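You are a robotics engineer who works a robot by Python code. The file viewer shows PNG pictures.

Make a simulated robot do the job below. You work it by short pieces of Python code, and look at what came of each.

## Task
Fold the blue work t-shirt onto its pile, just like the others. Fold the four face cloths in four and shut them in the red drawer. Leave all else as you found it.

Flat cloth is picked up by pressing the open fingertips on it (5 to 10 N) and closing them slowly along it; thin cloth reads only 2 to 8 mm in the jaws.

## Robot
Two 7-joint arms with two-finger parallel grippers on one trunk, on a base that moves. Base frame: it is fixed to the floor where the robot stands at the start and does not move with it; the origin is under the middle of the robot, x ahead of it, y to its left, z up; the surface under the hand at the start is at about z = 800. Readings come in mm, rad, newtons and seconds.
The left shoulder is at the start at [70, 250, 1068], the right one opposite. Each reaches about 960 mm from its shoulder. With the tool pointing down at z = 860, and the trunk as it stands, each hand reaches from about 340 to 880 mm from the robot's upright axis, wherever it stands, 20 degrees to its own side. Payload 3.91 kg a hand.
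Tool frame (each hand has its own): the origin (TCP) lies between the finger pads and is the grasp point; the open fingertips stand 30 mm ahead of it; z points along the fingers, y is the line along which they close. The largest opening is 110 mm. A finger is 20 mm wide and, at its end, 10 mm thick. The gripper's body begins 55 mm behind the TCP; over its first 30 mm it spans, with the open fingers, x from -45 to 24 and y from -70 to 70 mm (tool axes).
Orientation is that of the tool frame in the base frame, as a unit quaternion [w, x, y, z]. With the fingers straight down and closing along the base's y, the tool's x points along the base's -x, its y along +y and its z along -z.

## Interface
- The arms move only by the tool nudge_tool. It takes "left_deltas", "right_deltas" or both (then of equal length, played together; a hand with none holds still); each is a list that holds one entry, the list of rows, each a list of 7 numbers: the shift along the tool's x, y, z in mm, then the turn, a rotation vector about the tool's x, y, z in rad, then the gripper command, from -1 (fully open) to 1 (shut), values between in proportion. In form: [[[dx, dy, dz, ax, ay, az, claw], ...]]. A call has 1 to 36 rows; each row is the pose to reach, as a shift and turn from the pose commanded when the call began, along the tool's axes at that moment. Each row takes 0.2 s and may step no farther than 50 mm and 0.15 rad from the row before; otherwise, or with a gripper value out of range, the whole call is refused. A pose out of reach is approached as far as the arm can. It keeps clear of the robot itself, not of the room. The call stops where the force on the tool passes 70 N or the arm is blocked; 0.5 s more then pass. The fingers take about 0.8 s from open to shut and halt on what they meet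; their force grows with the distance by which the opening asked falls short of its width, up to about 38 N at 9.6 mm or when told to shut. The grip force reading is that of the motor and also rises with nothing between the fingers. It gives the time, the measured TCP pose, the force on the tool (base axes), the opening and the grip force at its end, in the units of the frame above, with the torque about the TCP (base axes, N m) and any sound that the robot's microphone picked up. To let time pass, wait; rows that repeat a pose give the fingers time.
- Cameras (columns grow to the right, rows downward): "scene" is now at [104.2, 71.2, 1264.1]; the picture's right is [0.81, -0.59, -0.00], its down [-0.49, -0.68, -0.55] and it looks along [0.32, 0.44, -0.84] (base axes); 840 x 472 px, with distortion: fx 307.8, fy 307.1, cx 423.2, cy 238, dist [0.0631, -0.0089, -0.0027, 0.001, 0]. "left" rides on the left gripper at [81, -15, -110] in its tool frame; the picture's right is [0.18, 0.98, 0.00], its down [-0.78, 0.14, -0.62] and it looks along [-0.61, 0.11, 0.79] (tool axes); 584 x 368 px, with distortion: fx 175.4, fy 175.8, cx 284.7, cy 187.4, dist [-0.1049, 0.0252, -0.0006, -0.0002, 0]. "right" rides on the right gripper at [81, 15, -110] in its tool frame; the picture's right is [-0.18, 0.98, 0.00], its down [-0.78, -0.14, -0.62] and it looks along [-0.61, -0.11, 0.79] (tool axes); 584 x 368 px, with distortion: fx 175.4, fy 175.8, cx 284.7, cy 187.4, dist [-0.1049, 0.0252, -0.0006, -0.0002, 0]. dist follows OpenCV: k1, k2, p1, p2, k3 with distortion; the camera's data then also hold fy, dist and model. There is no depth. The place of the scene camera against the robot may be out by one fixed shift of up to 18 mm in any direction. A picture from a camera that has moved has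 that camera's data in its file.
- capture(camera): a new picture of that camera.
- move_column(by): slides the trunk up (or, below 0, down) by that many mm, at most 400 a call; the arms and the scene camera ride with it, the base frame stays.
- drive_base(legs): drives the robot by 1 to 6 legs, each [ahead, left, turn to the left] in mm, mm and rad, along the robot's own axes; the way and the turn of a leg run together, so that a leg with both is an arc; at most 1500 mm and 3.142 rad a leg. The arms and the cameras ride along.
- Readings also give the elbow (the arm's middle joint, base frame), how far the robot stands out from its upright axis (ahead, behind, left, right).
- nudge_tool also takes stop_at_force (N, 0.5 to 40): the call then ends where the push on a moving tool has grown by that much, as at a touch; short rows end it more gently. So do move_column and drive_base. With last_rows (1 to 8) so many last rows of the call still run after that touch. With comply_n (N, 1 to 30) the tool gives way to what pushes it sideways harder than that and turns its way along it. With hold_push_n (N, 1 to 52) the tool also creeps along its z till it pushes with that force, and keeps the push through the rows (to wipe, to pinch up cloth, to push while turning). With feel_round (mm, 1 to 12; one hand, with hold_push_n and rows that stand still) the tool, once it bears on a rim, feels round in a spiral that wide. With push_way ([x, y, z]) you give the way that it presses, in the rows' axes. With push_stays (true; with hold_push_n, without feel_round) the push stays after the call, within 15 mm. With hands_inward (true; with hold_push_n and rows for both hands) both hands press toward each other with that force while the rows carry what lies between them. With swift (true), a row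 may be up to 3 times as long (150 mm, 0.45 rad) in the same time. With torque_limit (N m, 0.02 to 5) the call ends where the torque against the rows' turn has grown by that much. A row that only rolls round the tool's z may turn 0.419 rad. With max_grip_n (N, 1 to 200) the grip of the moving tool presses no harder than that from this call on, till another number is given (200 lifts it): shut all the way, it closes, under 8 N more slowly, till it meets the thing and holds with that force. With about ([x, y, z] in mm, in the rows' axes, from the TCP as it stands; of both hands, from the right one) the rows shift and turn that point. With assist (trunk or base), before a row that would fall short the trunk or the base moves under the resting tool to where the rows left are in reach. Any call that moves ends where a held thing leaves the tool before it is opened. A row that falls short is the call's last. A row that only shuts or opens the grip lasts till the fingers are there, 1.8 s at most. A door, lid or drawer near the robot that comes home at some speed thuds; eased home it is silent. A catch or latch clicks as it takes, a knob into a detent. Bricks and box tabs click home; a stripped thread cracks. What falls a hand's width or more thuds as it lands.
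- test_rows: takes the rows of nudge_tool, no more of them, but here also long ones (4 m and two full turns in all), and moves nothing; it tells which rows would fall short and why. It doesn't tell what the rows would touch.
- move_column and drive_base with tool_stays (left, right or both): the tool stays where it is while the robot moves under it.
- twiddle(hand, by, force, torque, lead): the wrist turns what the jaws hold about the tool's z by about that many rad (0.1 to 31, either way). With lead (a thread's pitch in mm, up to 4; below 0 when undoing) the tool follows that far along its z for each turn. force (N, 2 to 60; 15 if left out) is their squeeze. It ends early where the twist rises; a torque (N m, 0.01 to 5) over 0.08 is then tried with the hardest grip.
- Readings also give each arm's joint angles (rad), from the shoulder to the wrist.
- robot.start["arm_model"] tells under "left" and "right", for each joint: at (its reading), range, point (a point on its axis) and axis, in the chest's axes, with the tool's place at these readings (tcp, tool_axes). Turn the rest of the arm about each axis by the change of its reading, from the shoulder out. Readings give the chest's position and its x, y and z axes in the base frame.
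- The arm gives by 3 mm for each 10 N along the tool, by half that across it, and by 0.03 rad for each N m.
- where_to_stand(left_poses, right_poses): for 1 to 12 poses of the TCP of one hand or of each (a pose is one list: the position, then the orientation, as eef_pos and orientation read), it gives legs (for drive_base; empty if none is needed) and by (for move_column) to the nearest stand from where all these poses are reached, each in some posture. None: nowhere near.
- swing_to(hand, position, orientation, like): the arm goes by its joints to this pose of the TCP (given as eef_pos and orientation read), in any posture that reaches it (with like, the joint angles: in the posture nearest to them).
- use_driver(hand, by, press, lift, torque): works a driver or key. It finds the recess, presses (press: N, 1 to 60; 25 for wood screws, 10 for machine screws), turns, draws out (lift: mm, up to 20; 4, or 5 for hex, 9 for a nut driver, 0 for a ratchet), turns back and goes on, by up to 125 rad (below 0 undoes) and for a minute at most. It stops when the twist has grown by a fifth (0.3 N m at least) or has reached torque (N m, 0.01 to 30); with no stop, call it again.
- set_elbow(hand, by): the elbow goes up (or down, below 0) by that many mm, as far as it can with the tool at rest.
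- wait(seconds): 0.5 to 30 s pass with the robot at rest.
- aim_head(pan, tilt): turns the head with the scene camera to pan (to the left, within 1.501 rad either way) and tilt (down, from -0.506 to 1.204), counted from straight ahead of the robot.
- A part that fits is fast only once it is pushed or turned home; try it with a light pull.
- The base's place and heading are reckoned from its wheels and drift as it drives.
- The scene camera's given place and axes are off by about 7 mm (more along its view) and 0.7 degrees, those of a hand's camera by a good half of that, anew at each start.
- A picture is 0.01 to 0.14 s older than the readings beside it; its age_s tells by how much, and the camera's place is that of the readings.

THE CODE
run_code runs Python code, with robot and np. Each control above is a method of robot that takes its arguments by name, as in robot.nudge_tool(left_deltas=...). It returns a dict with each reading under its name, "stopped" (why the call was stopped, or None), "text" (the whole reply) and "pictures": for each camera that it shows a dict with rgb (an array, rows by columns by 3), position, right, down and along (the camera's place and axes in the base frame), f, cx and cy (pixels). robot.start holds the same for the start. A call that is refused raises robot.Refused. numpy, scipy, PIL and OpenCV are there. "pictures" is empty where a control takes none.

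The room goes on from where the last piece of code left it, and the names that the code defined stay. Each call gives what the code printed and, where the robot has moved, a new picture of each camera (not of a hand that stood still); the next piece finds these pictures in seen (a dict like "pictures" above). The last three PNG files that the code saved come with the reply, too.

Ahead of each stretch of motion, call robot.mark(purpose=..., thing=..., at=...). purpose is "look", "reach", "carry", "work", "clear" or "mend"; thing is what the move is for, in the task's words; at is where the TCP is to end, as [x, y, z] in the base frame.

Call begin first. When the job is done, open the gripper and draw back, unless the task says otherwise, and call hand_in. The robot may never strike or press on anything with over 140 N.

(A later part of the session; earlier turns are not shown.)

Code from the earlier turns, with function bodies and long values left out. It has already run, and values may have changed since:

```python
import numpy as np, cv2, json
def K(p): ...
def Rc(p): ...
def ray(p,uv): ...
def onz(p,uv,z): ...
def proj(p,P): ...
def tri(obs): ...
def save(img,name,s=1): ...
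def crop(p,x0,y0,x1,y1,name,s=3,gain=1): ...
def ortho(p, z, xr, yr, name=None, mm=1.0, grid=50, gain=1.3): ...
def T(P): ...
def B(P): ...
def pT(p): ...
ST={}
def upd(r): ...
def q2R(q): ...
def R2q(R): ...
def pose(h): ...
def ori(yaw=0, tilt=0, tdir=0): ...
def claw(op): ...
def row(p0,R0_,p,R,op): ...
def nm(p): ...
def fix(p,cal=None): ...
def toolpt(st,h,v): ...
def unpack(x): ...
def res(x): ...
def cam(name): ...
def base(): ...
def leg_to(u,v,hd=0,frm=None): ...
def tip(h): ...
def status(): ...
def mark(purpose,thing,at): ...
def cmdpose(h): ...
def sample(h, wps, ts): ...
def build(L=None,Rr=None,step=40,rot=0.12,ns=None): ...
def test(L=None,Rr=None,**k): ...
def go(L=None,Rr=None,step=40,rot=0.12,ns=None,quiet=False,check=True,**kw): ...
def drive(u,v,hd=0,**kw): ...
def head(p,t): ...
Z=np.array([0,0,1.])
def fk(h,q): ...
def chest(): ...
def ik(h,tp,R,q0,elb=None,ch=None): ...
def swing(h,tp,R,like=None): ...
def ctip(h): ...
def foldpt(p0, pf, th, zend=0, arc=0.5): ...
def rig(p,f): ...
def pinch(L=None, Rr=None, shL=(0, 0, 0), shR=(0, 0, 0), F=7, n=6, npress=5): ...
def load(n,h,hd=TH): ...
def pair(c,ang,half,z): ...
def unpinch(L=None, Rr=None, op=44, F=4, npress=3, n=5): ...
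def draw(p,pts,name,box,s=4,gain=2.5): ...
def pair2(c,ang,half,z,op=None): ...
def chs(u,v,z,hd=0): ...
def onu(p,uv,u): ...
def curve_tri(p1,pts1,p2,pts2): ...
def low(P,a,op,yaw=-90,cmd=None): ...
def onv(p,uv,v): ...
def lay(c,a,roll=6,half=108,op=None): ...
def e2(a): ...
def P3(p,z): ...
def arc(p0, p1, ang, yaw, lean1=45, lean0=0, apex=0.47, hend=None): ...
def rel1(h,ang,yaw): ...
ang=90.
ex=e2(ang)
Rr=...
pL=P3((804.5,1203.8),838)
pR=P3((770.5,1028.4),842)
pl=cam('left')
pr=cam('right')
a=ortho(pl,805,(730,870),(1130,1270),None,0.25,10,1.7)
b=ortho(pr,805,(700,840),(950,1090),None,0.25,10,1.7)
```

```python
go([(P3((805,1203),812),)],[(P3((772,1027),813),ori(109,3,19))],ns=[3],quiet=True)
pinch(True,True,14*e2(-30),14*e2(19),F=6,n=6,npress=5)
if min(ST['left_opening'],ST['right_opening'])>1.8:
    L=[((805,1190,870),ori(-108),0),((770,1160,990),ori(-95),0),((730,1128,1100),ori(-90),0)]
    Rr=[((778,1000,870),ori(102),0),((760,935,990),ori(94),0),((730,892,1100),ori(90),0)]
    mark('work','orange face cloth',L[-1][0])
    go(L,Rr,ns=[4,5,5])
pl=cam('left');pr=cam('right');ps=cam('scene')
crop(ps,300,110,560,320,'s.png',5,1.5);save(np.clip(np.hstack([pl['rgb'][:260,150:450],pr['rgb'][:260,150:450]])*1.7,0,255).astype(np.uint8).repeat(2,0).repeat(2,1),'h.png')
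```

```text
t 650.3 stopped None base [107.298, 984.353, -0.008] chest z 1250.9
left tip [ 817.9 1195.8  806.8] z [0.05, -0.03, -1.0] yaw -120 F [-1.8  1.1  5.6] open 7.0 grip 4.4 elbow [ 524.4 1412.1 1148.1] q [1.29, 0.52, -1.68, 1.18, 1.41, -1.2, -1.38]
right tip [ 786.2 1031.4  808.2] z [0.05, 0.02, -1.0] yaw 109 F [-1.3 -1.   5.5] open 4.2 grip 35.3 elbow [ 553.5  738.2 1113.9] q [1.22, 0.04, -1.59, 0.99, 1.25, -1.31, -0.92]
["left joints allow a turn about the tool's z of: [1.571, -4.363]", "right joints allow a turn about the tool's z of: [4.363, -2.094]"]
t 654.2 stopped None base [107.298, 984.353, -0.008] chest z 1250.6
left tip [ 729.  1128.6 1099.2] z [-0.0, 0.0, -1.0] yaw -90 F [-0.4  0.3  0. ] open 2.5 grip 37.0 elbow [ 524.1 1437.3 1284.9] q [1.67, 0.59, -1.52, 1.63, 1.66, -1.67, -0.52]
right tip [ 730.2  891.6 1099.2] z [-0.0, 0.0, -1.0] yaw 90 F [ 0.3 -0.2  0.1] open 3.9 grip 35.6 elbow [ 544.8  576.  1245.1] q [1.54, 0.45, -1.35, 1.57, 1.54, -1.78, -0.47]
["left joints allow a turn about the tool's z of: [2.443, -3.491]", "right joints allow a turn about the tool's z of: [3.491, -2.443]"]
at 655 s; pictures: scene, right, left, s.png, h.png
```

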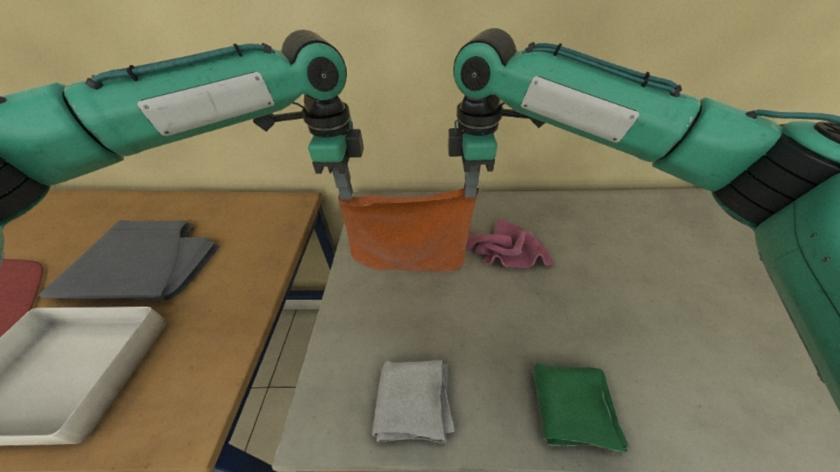

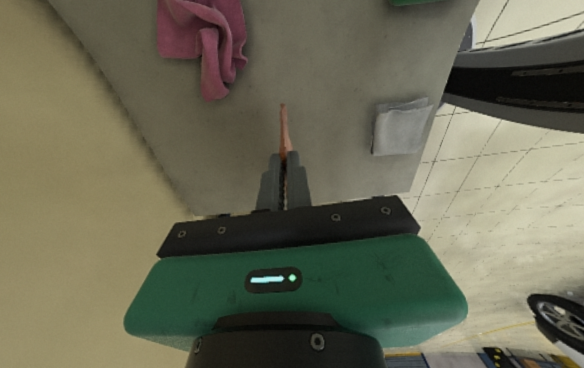

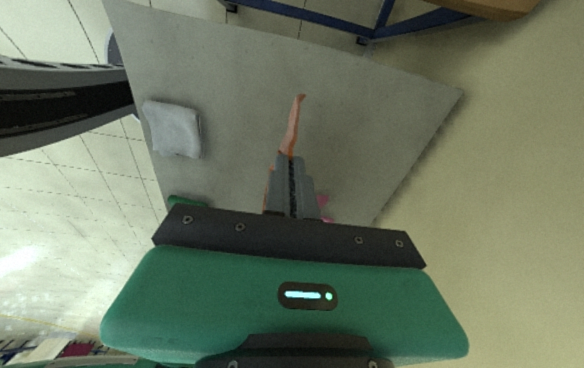

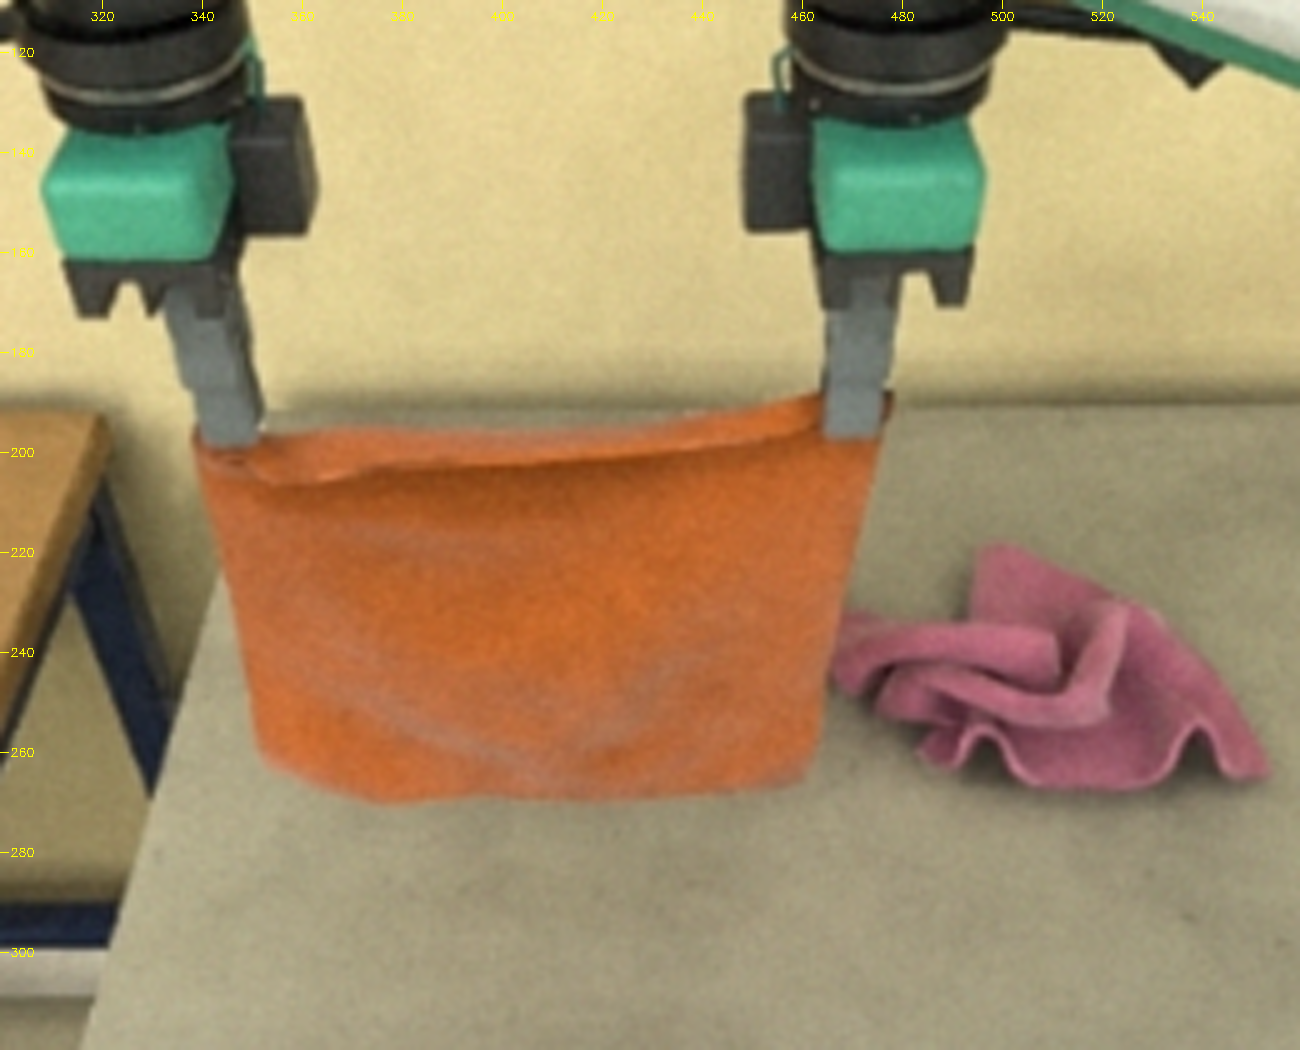

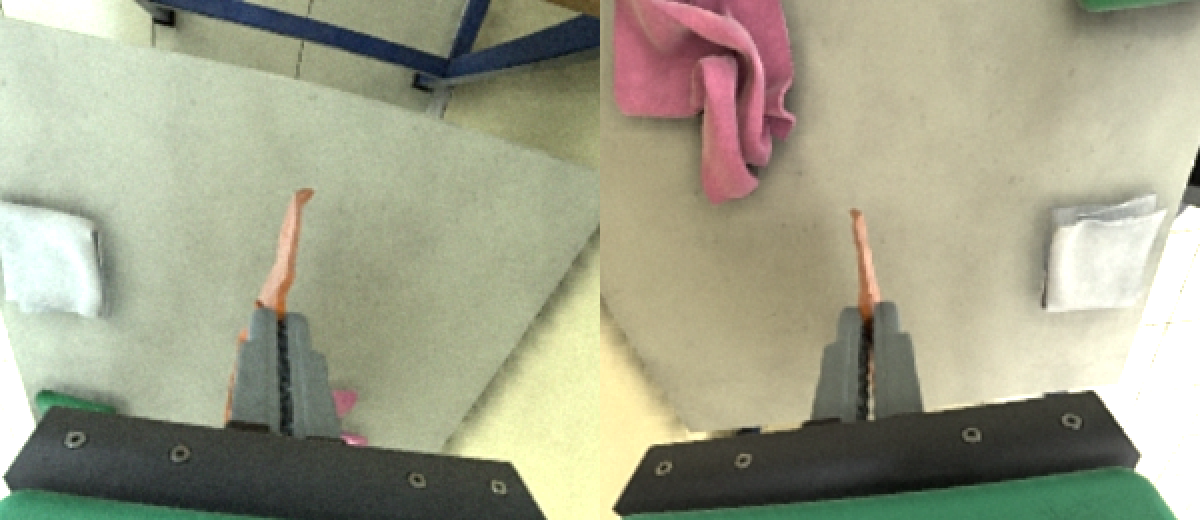

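```python
for n,uv in[('TL',(338,197)),('TR',(478,189)),('BL',(351,260)),('B1',(375,269)),('B2',(420,269)),('BR',(461,264)),('tipL',(346,198)),('tipR',(470,197))]:print(n,onu(ps,uv,730).round())
print(tri([(ps,(351,260)),(pl,(305,95))]),tri([(ps,(461,264)),(pr,(283,104))]))
crop(pl,250,80,340,200,'l.png',8,1.9);crop(ps,325,175,385,225,'s.png',14,1.6)
```

```text
TL [ 730. 1140. 1098.]
TR [ 730.  875. 1111.]
BL [ 730. 1150.  911.]
B1 [ 730. 1099.  876.]
B2 [730. 989. 873.]
BR [730. 891. 890.]
tipL [ 730. 1126. 1095.]
tipR [ 730.  888. 1093.]
(array([ 756.5, 1158.1,  881.5]), [2.2, 2.2]) (array([731. , 888.2, 886.8]), [2.5, 2.5])
at 655 s; pictures: l.png, s.png
```

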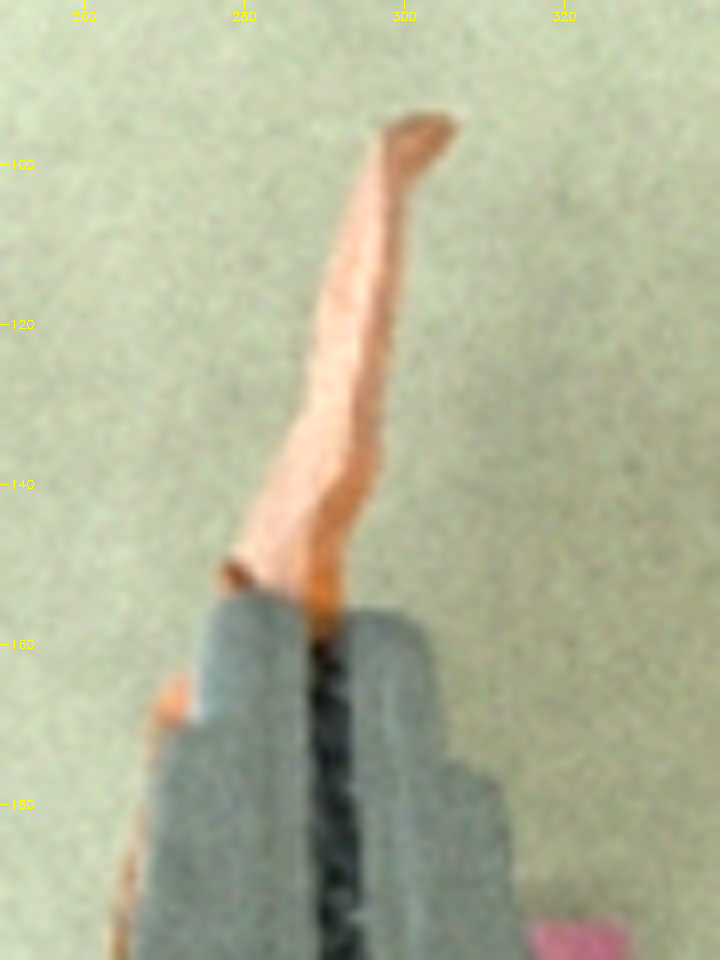

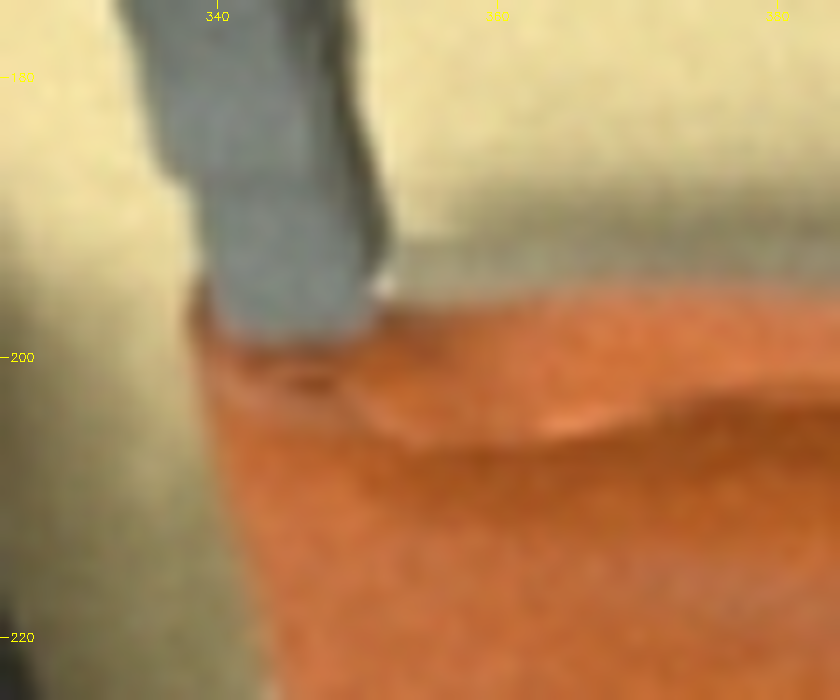

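```python
W=[(735,1045),(705,1000),(645,955),(590,920),(562,903)]
L=[((u,1129,z),ori(-90),0) for u,z in W];Rr=[((u,891,z),ori(90),0) for u,z in W]
mark('work','orange face cloth',L[-1][0])
go(L,Rr,ns=[3,3,4,4,3])
pl=cam('left');pr=cam('right');ps=cam('scene')
a=ortho(pl,805,(480,780),(1000,1200),None,0.4,20,1.7);b=ortho(pr,805,(480,780),(820,1020),None,0.4,20,1.7);save(np.hstack([a,b]),'o.png')
ortho(ps,805,(480,780),(820,1200),'s.png',0.4,20,1.5)
```

```text
t 660.0 stopped None base [107.298, 984.353, -0.008] chest z 1250.6
left tip [ 561.6 1128.1  903.9] z [-0.0, 0.0, -1.0] yaw -90 F [-0.2  0.4  0.1] open 2.5 grip 37.9 elbow [ 485.8 1486.1 1187.2] q [1.37, 0.73, -1.71, 2.12, 1.3, -1.42, -0.14]
right tip [562.6 889.8 902.8] z [0.0, -0.01, -1.0] yaw 90 F [ 0.4 -0.1  0.2] open 3.9 grip 35.9 elbow [ 498.6  525.7 1137.1] q [1.23, 0.59, -1.55, 2.06, 1.23, -1.57, -0.11]
["left joints allow a turn about the tool's z of: [2.793, -3.316]", "right joints allow a turn about the tool's z of: [3.316, -2.967]"]
at 660 s; pictures: scene, right, left, o.png, s.png
```

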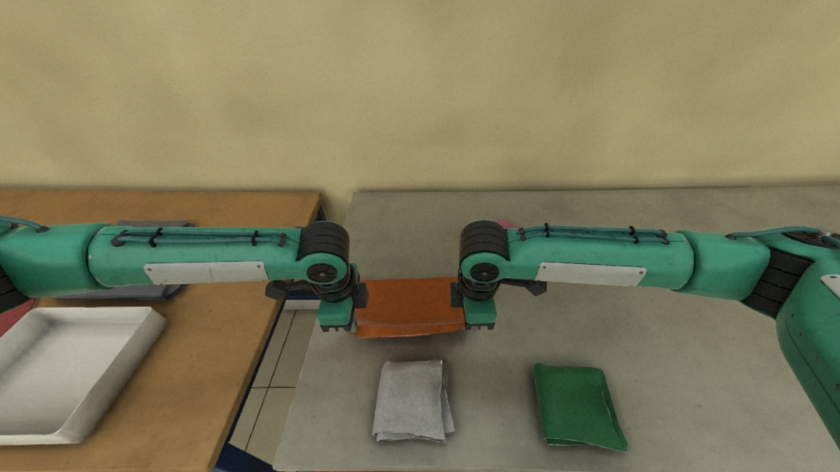

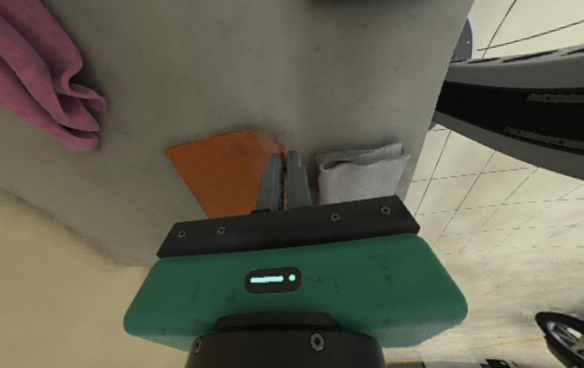

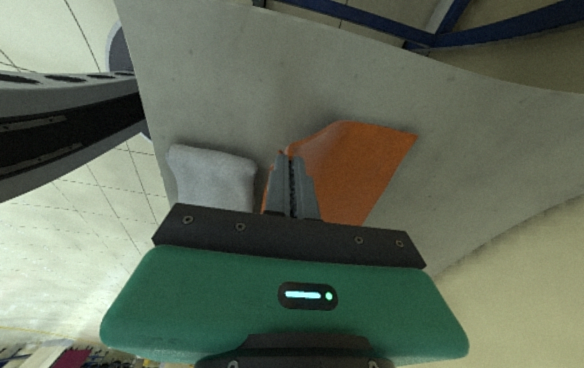

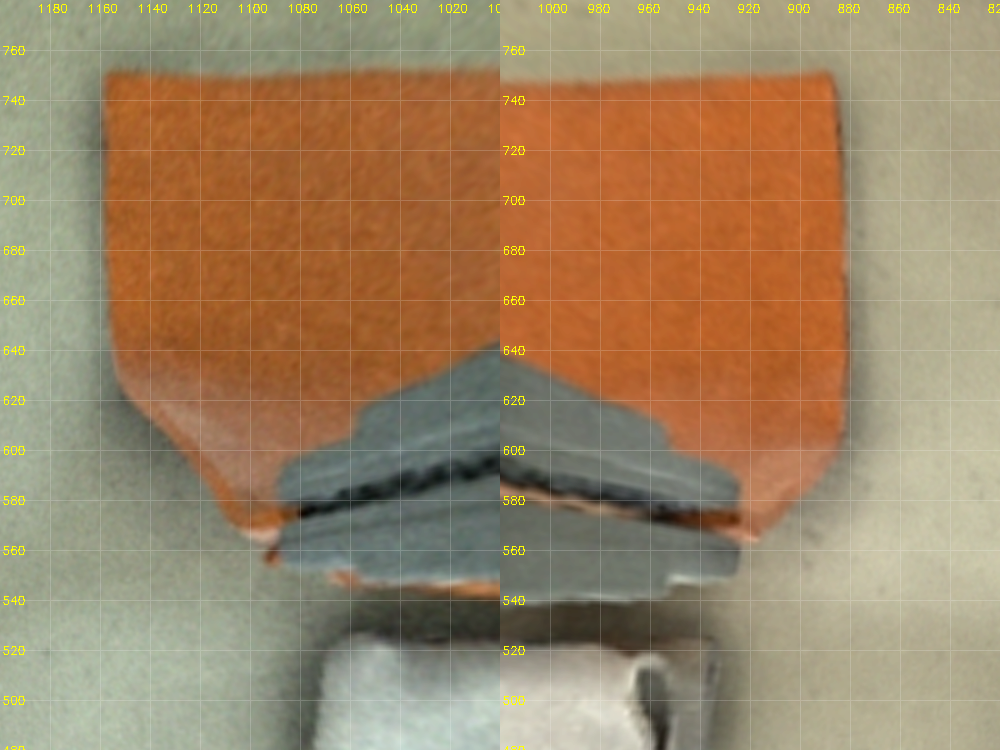

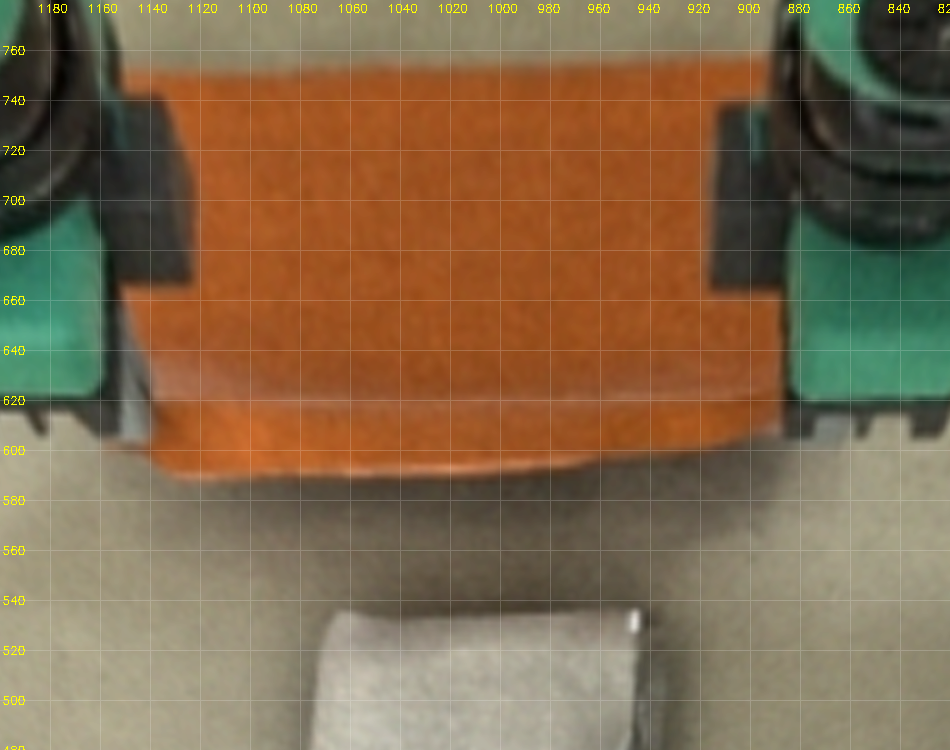

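```python
W=[(522,903,0,1018),(560,906,8,1021),(612,888,24,1022),(652,855,38,1022),(672,822,44,1022)]
L=[((u,v+119,z),ori(-90,l,180),0) for u,z,l,v in W];Rr=[((u,v-119,z),ori(90,l,180),0) for u,z,l,v in W]
ns=[4,4,4,3,3]
if test(L,Rr,ns=ns):
    mark('work','orange face cloth',L[-1][0])
    go(L,Rr,ns=ns)
    pl=cam('left');pr=cam('right');ps=cam('scene')
    crop(pl,160,60,420,220,'l.png',4,1.8);crop(pr,160,60,420,220,'r.png',4,1.8)
    ortho(ps,805,(480,780),(820,1200),'s.png',0.4,20,1.5)
    a=ortho(pl,805,(560,760),(1080,1200),None,0.3,10,1.7);b=ortho(pr,805,(560,760),(840,960),None,0.3,10,1.7);save(np.hstack([a,b]),'o.png')
```

```text
18 rows: every row is in reach
t 664.1 stopped None base [107.298, 984.353, -0.008] chest z 1251.0
left tip [ 672.8 1140.5  821.6] z [-0.69, -0.0, -0.73] yaw -90 F [-0.5  0.7  0.4] open 2.5 grip 36.7 elbow [ 542.2 1346.2 1120.9] q [1.23, 0.34, -1.69, 0.98, 1.89, -1.8, -0.91]
right tip [673.  904.  821.9] z [-0.69, 0.01, -0.72] yaw 90 F [-0.2 -1.5  1.7] open 3.9 grip 35.0 elbow [ 540.3  684.3 1090. ] q [1.15, 0.17, -1.51, 0.86, 1.76, -1.88, -0.85]
["left joints allow a turn about the tool's z of: [2.094, -4.014]", "right joints allow a turn about the tool's z of: [3.84, -2.094]"]
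at 664 s; pictures: scene, right, left, r.png, s.png, o.png
```

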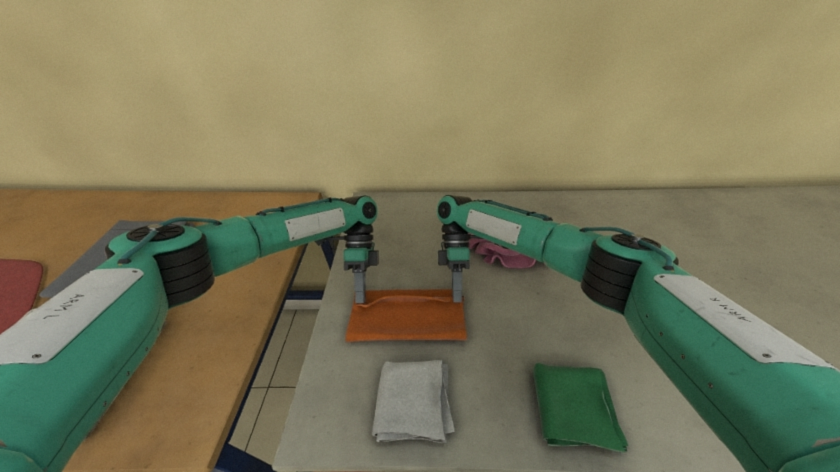

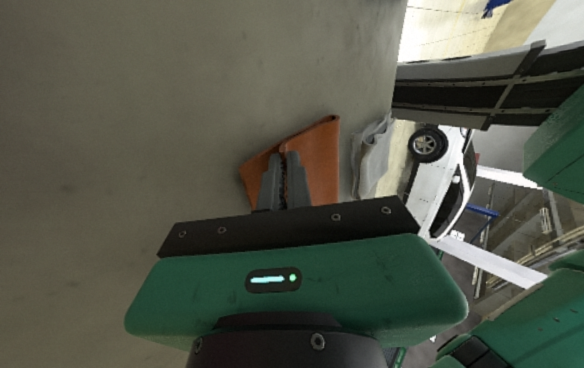

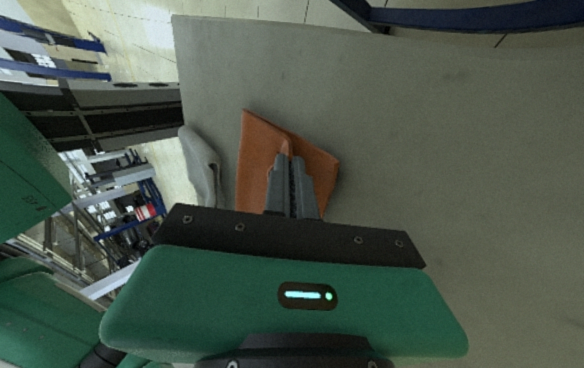

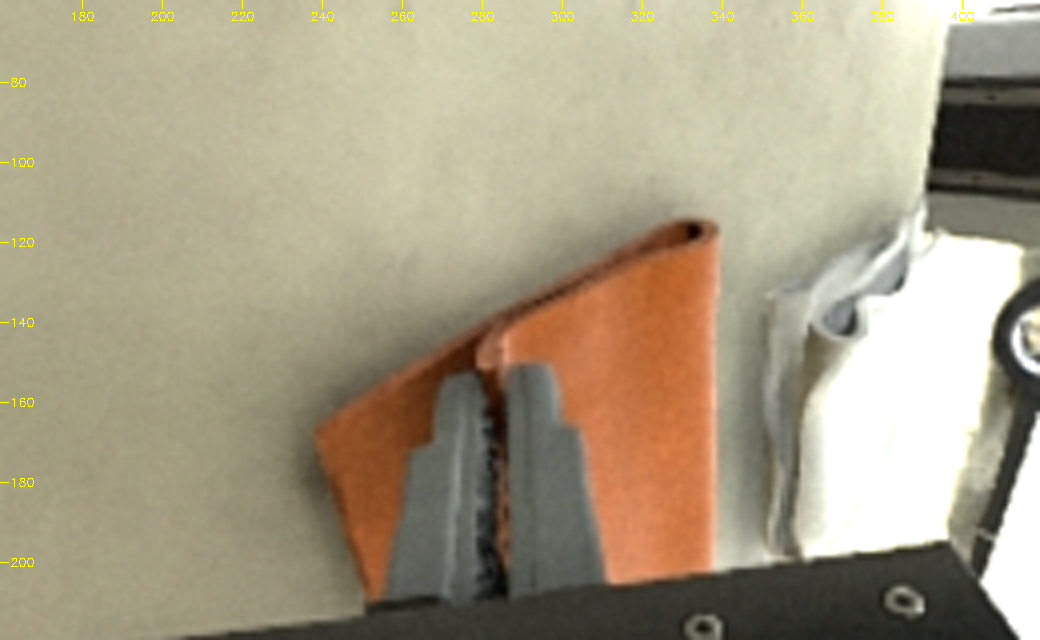

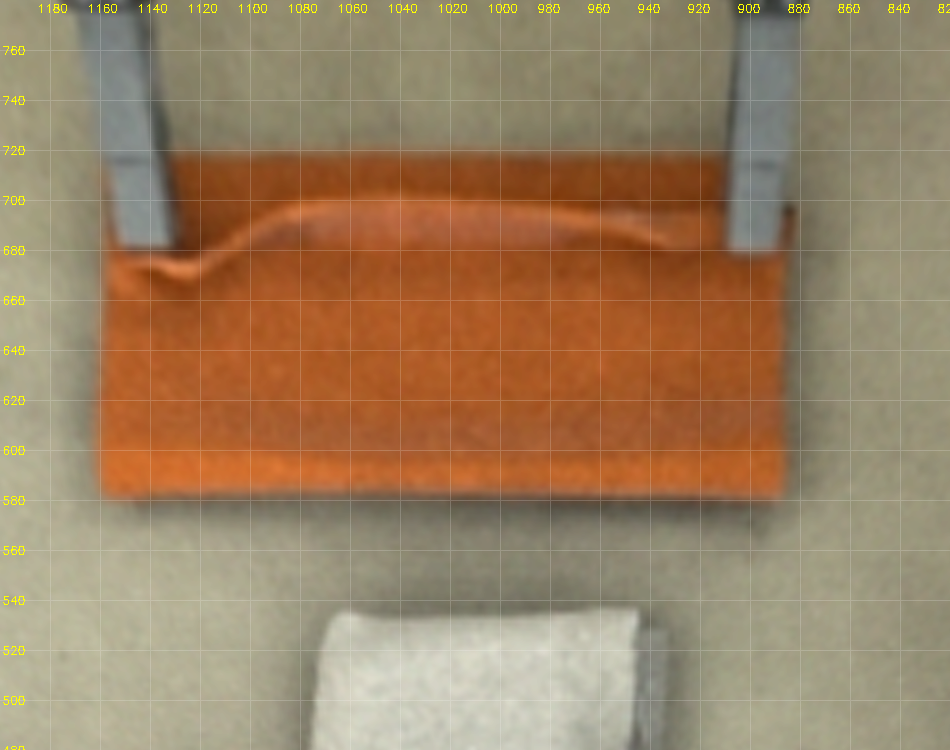

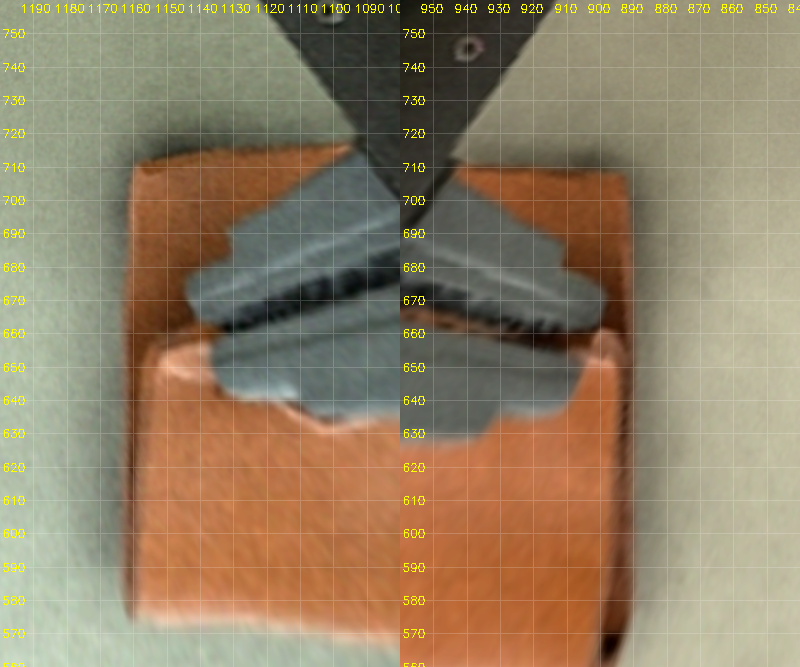

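```python
def rel1(h,ang,yaw,push=2):
    a=ctip(h);ex=e2(ang)
    return [(a-push*ex-3*Z,None,0),(a-(push+2)*ex+1*Z,None,18),(a-(push+34)*ex+14*Z,ori(yaw,38,ang),22)]
L=rel1('left',180,-90,4)+[((700,1130,900),ori(-80,5,180),36),((670,1015,900),ori(-40),36),((646,905,840),ori(0,-5,-90),36)]
Rr=rel1('right',180,90,4)+[((705,885,900),ori(90,5,180),34),((730,740,930),ori(90),34),((760,640,960),ori(90),34)]
mark('reach','orange face cloth',(646,905,870))
ns=[1,3,4,5,6,6]
if test(L,Rr,ns=ns):
    go(L,Rr,ns=ns)
    pl=cam('left');pr=cam('right');ps=cam('scene')
    ortho(pl,806,(540,750),(840,1200),'o.png',0.3,10,1.7);ortho(pr,812,(740,1020),(580,900),'r.png',0.3,20,1.8)
```

```text
25 rows: every row is in reach
t 670.3 stopped None base [107.259, 984.261, -0.008] chest z 1251.6
left tip [646.4 903.9 840.8] z [-0.01, 0.08, -1.0] yaw -0 F [-0.4  0.7  0.2] open 36.1 grip 0.0 elbow [ 565.3 1241.  1142. ] q [1.3, 0.07, -1.72, 1.42, 1.31, -1.45, 1.4]
right tip [759.9 639.  960.1] z [-0.0, 0.0, -1.0] yaw 90 F [ 0.4 -0.5  0.8] open 33.6 grip 0.1 elbow [ 444.2  440.1 1203.9] q [1.39, 0.87, -1.47, 1.5, 1.45, -1.52, -0.95]
["left joints allow a turn about the tool's z of: [4.363, -2.094]", "right joints allow a turn about the tool's z of: [4.014, -1.92]"]
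at 670 s; pictures: scene, right, left, o.png, r.png
```

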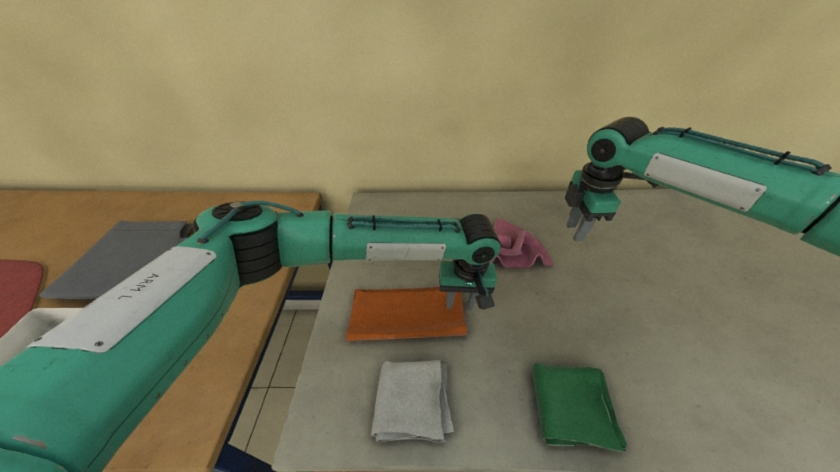

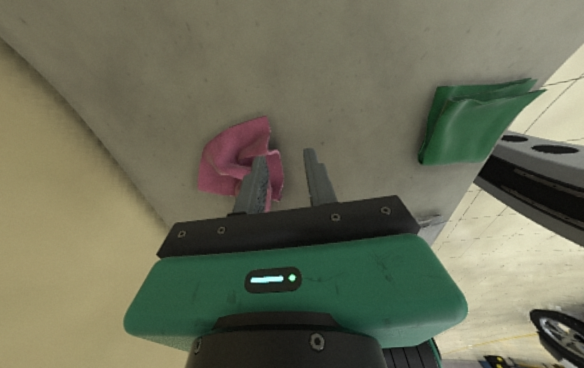

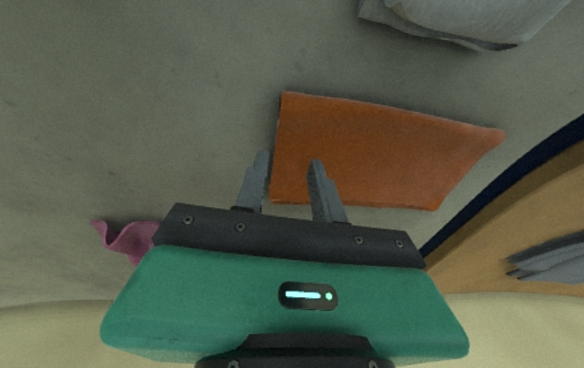

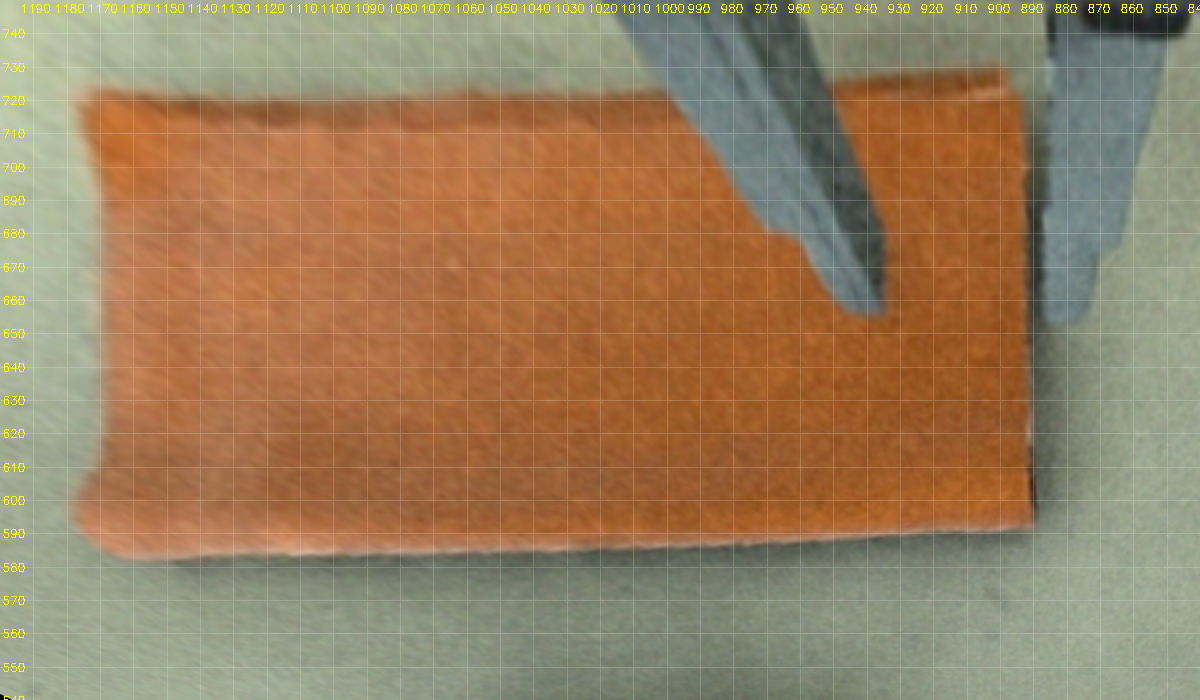

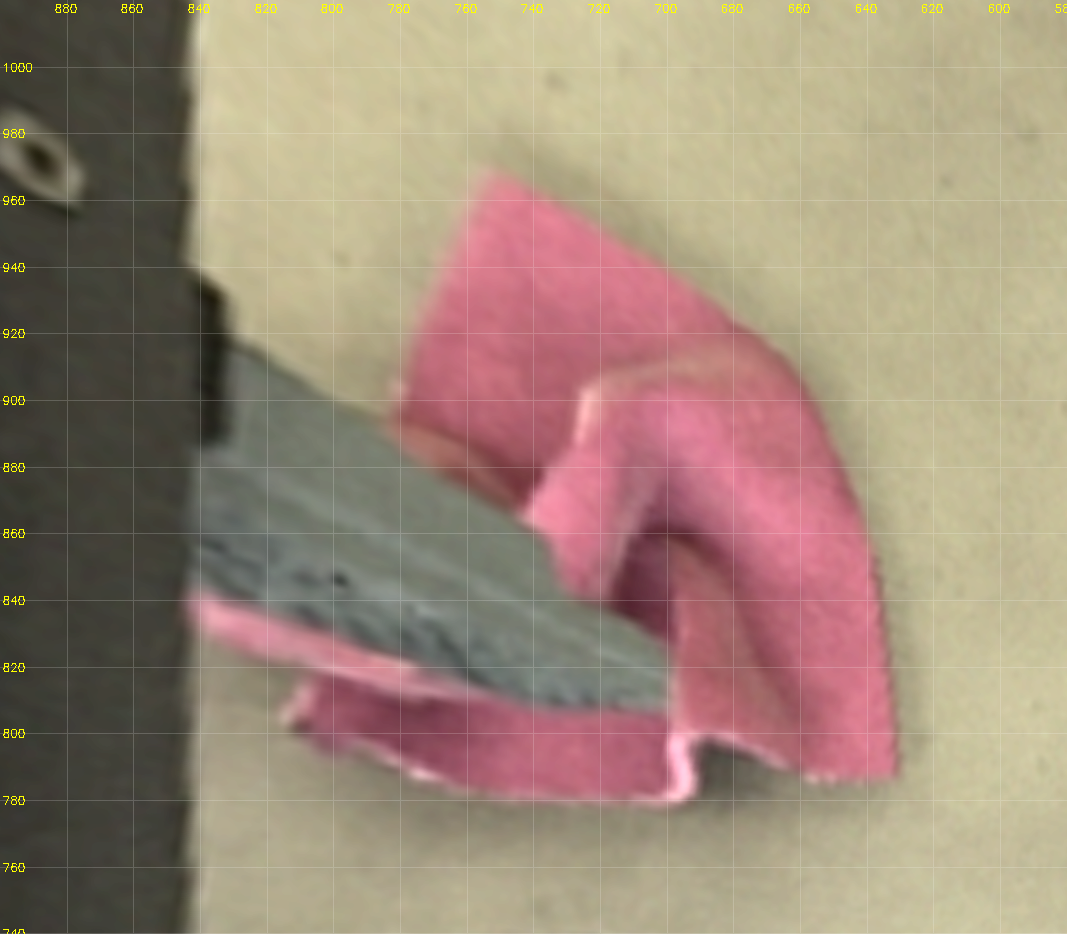

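```python
ang=-88.7;ex=e2(ang)
go([(P3((662,907),813),ori(1.3,-5,ang))],None,ns=[3],quiet=True)
pinch(True,None,shL=-13*ex,F=6,n=6,npress=5)
pl=cam('left');crop(pl,200,60,380,220,'r0.png',5,1.9)
if ST['left_opening']>5:
    b0=tip('left');b1=P3(b0-196*ex,824)
    mark('work','orange face cloth',b1)
    go(arc(b0,b1,ang,1.3,lean0=-5,apex=0.5),None,ns=[3,3,4,4,3,3])
    pl=cam('left');ps=cam('scene')
    crop(pl,160,40,420,220,'r.png',4,1.9);ortho(ps,808,(540,800),(920,1240),'s.png',0.4,20,1.5)
```

```text
t 674.3 stopped None base [107.298, 984.353, -0.008] chest z 1250.0
left tip [661.5 920.6 807.3] z [0.0, 0.09, -1.0] yaw 1 F [-0.5 -0.8  6.5] open 5.9 grip 27.6 elbow [ 561.7 1245.9 1128.1] q [1.27, 0.08, -1.76, 1.37, 1.29, -1.4, 1.38]
right tip [759.  639.8 960. ] z [-0.0, 0.0, -1.0] yaw 90 F [ 0.5 -0.9  0.9] open 33.6 grip 0.1 elbow [ 444.7  440.9 1202.9] q [1.39, 0.87, -1.47, 1.51, 1.45, -1.52, -0.94]
["left joints allow a turn about the tool's z of: [4.363, -2.094]"]
t 678.7 stopped None base [107.298, 984.353, -0.008] chest z 1250.5
left tip [ 655.9 1118.3  822.3] z [0.02, -0.71, -0.7] yaw 2 F [-0.5  0.7  0.6] open 4.8 grip 23.8 elbow [ 397.8 1527.1 1085.2] q [0.9, 0.87, -1.37, 1.69, 1.81, -0.79, 0.49]
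right tip [759.3 640.8 960.4] z [-0.0, -0.0, -1.0] yaw 90 F [ 0.5 -0.5  0.6] open 33.6 grip 0.1 elbow [ 444.7  440.9 1202.9] q [1.39, 0.87, -1.47, 1.5, 1.45, -1.52, -0.95]
["left joints allow a turn about the tool's z of: [3.491, -3.142]"]
at 679 s; pictures: scene, left, r0.png, r.png, s.png
```

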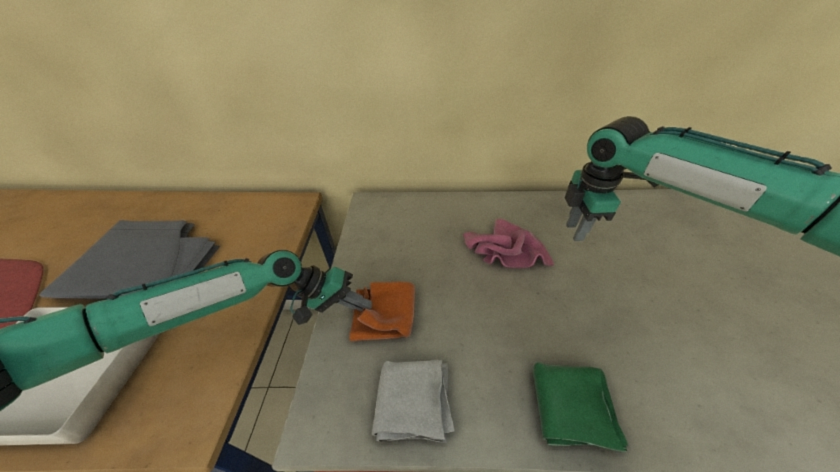

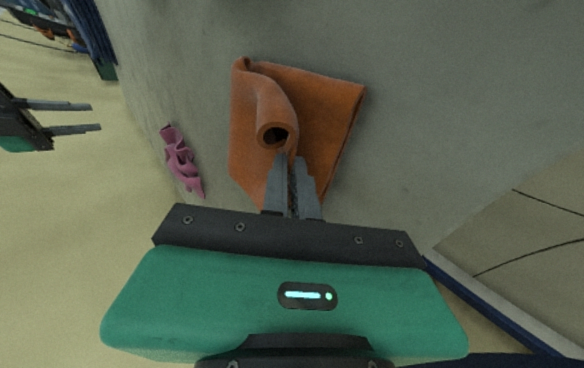

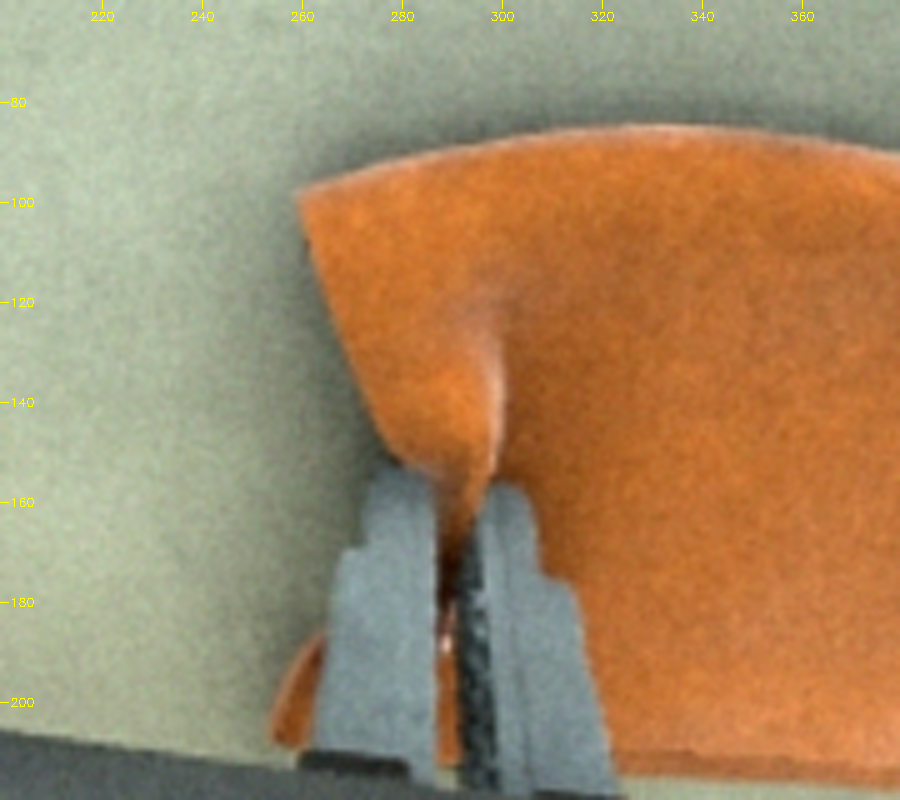

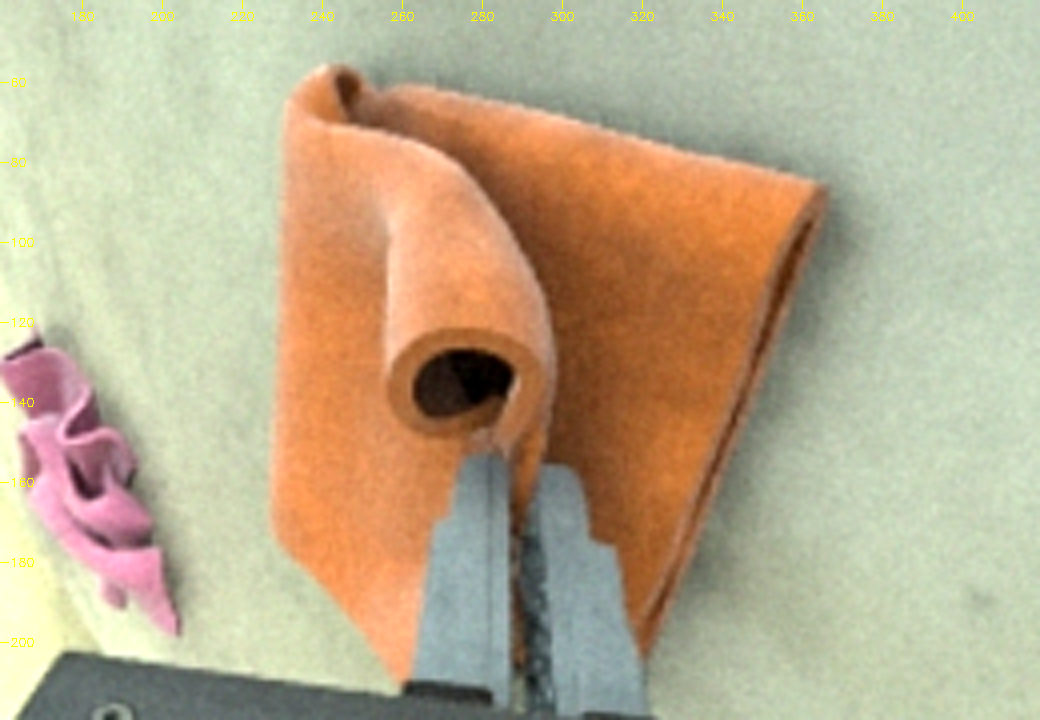

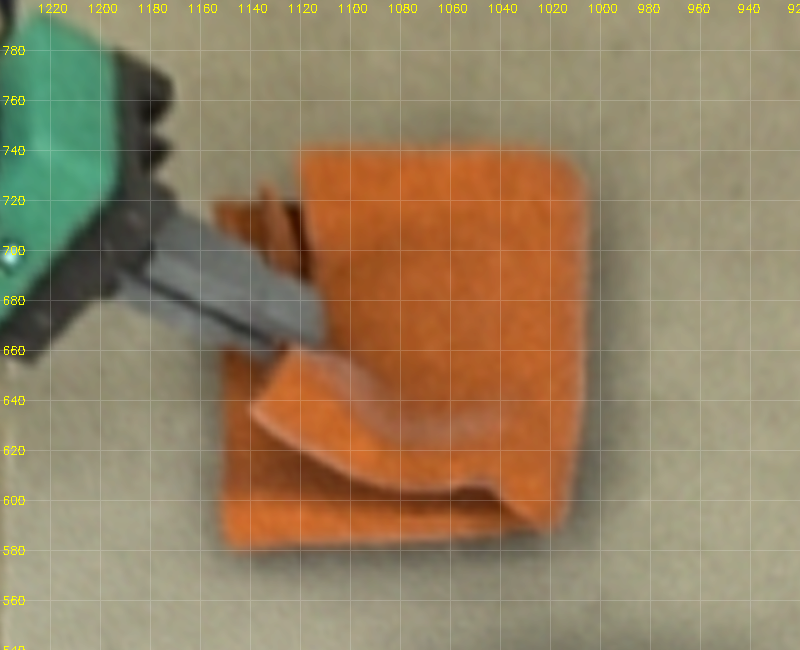

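```python
b=ctip('left')
L=[(b-1*ex-1*Z,None,0),(b-3*ex+4*Z,None,24),(b-46*ex+13*Z,ori(1.3,42,ang),26),(b-20*ex+(30,0,100),ori(-30,15,ang),34),((760,960,960),ori(-80),34)]
mark('reach','pink face cloth',(760,960,990))
if test(L,None,ns=[1,3,4,5,7]):
    go(L,None,ns=[1,3,4,5,7])
    pr=cam('right');ps=cam('scene');pl=cam('left')
    crop(ps,335,265,435,355,'s.png',8,1.5);ortho(pl,812,(740,1020),(600,920),'o.png',0.3,20,1.8)
```

```text
20 rows: every row is in reach
t 683.4 stopped None base [107.298, 984.353, -0.008] chest z 1249.8
left tip [759.9 960.5 960.8] z [0.0, 0.0, -1.0] yaw -80 F [-0.3  1.   0.3] open 34.2 grip 0.0 elbow [ 575.2 1283.3 1207. ] q [1.46, 0.18, -1.58, 1.29, 1.47, -1.52, -0.28]
right tip [759.3 640.8 960.7] z [-0.0, -0.0, -1.0] yaw 90 F [ 0.3 -0.3  0.5] open 33.6 grip 0.0 elbow [ 444.2  440.3 1202.8] q [1.39, 0.87, -1.47, 1.51, 1.45, -1.52, -0.94]
["left joints allow a turn about the tool's z of: [2.618, -3.316]"]
at 683 s; pictures: scene, left, s.png, o.png
```

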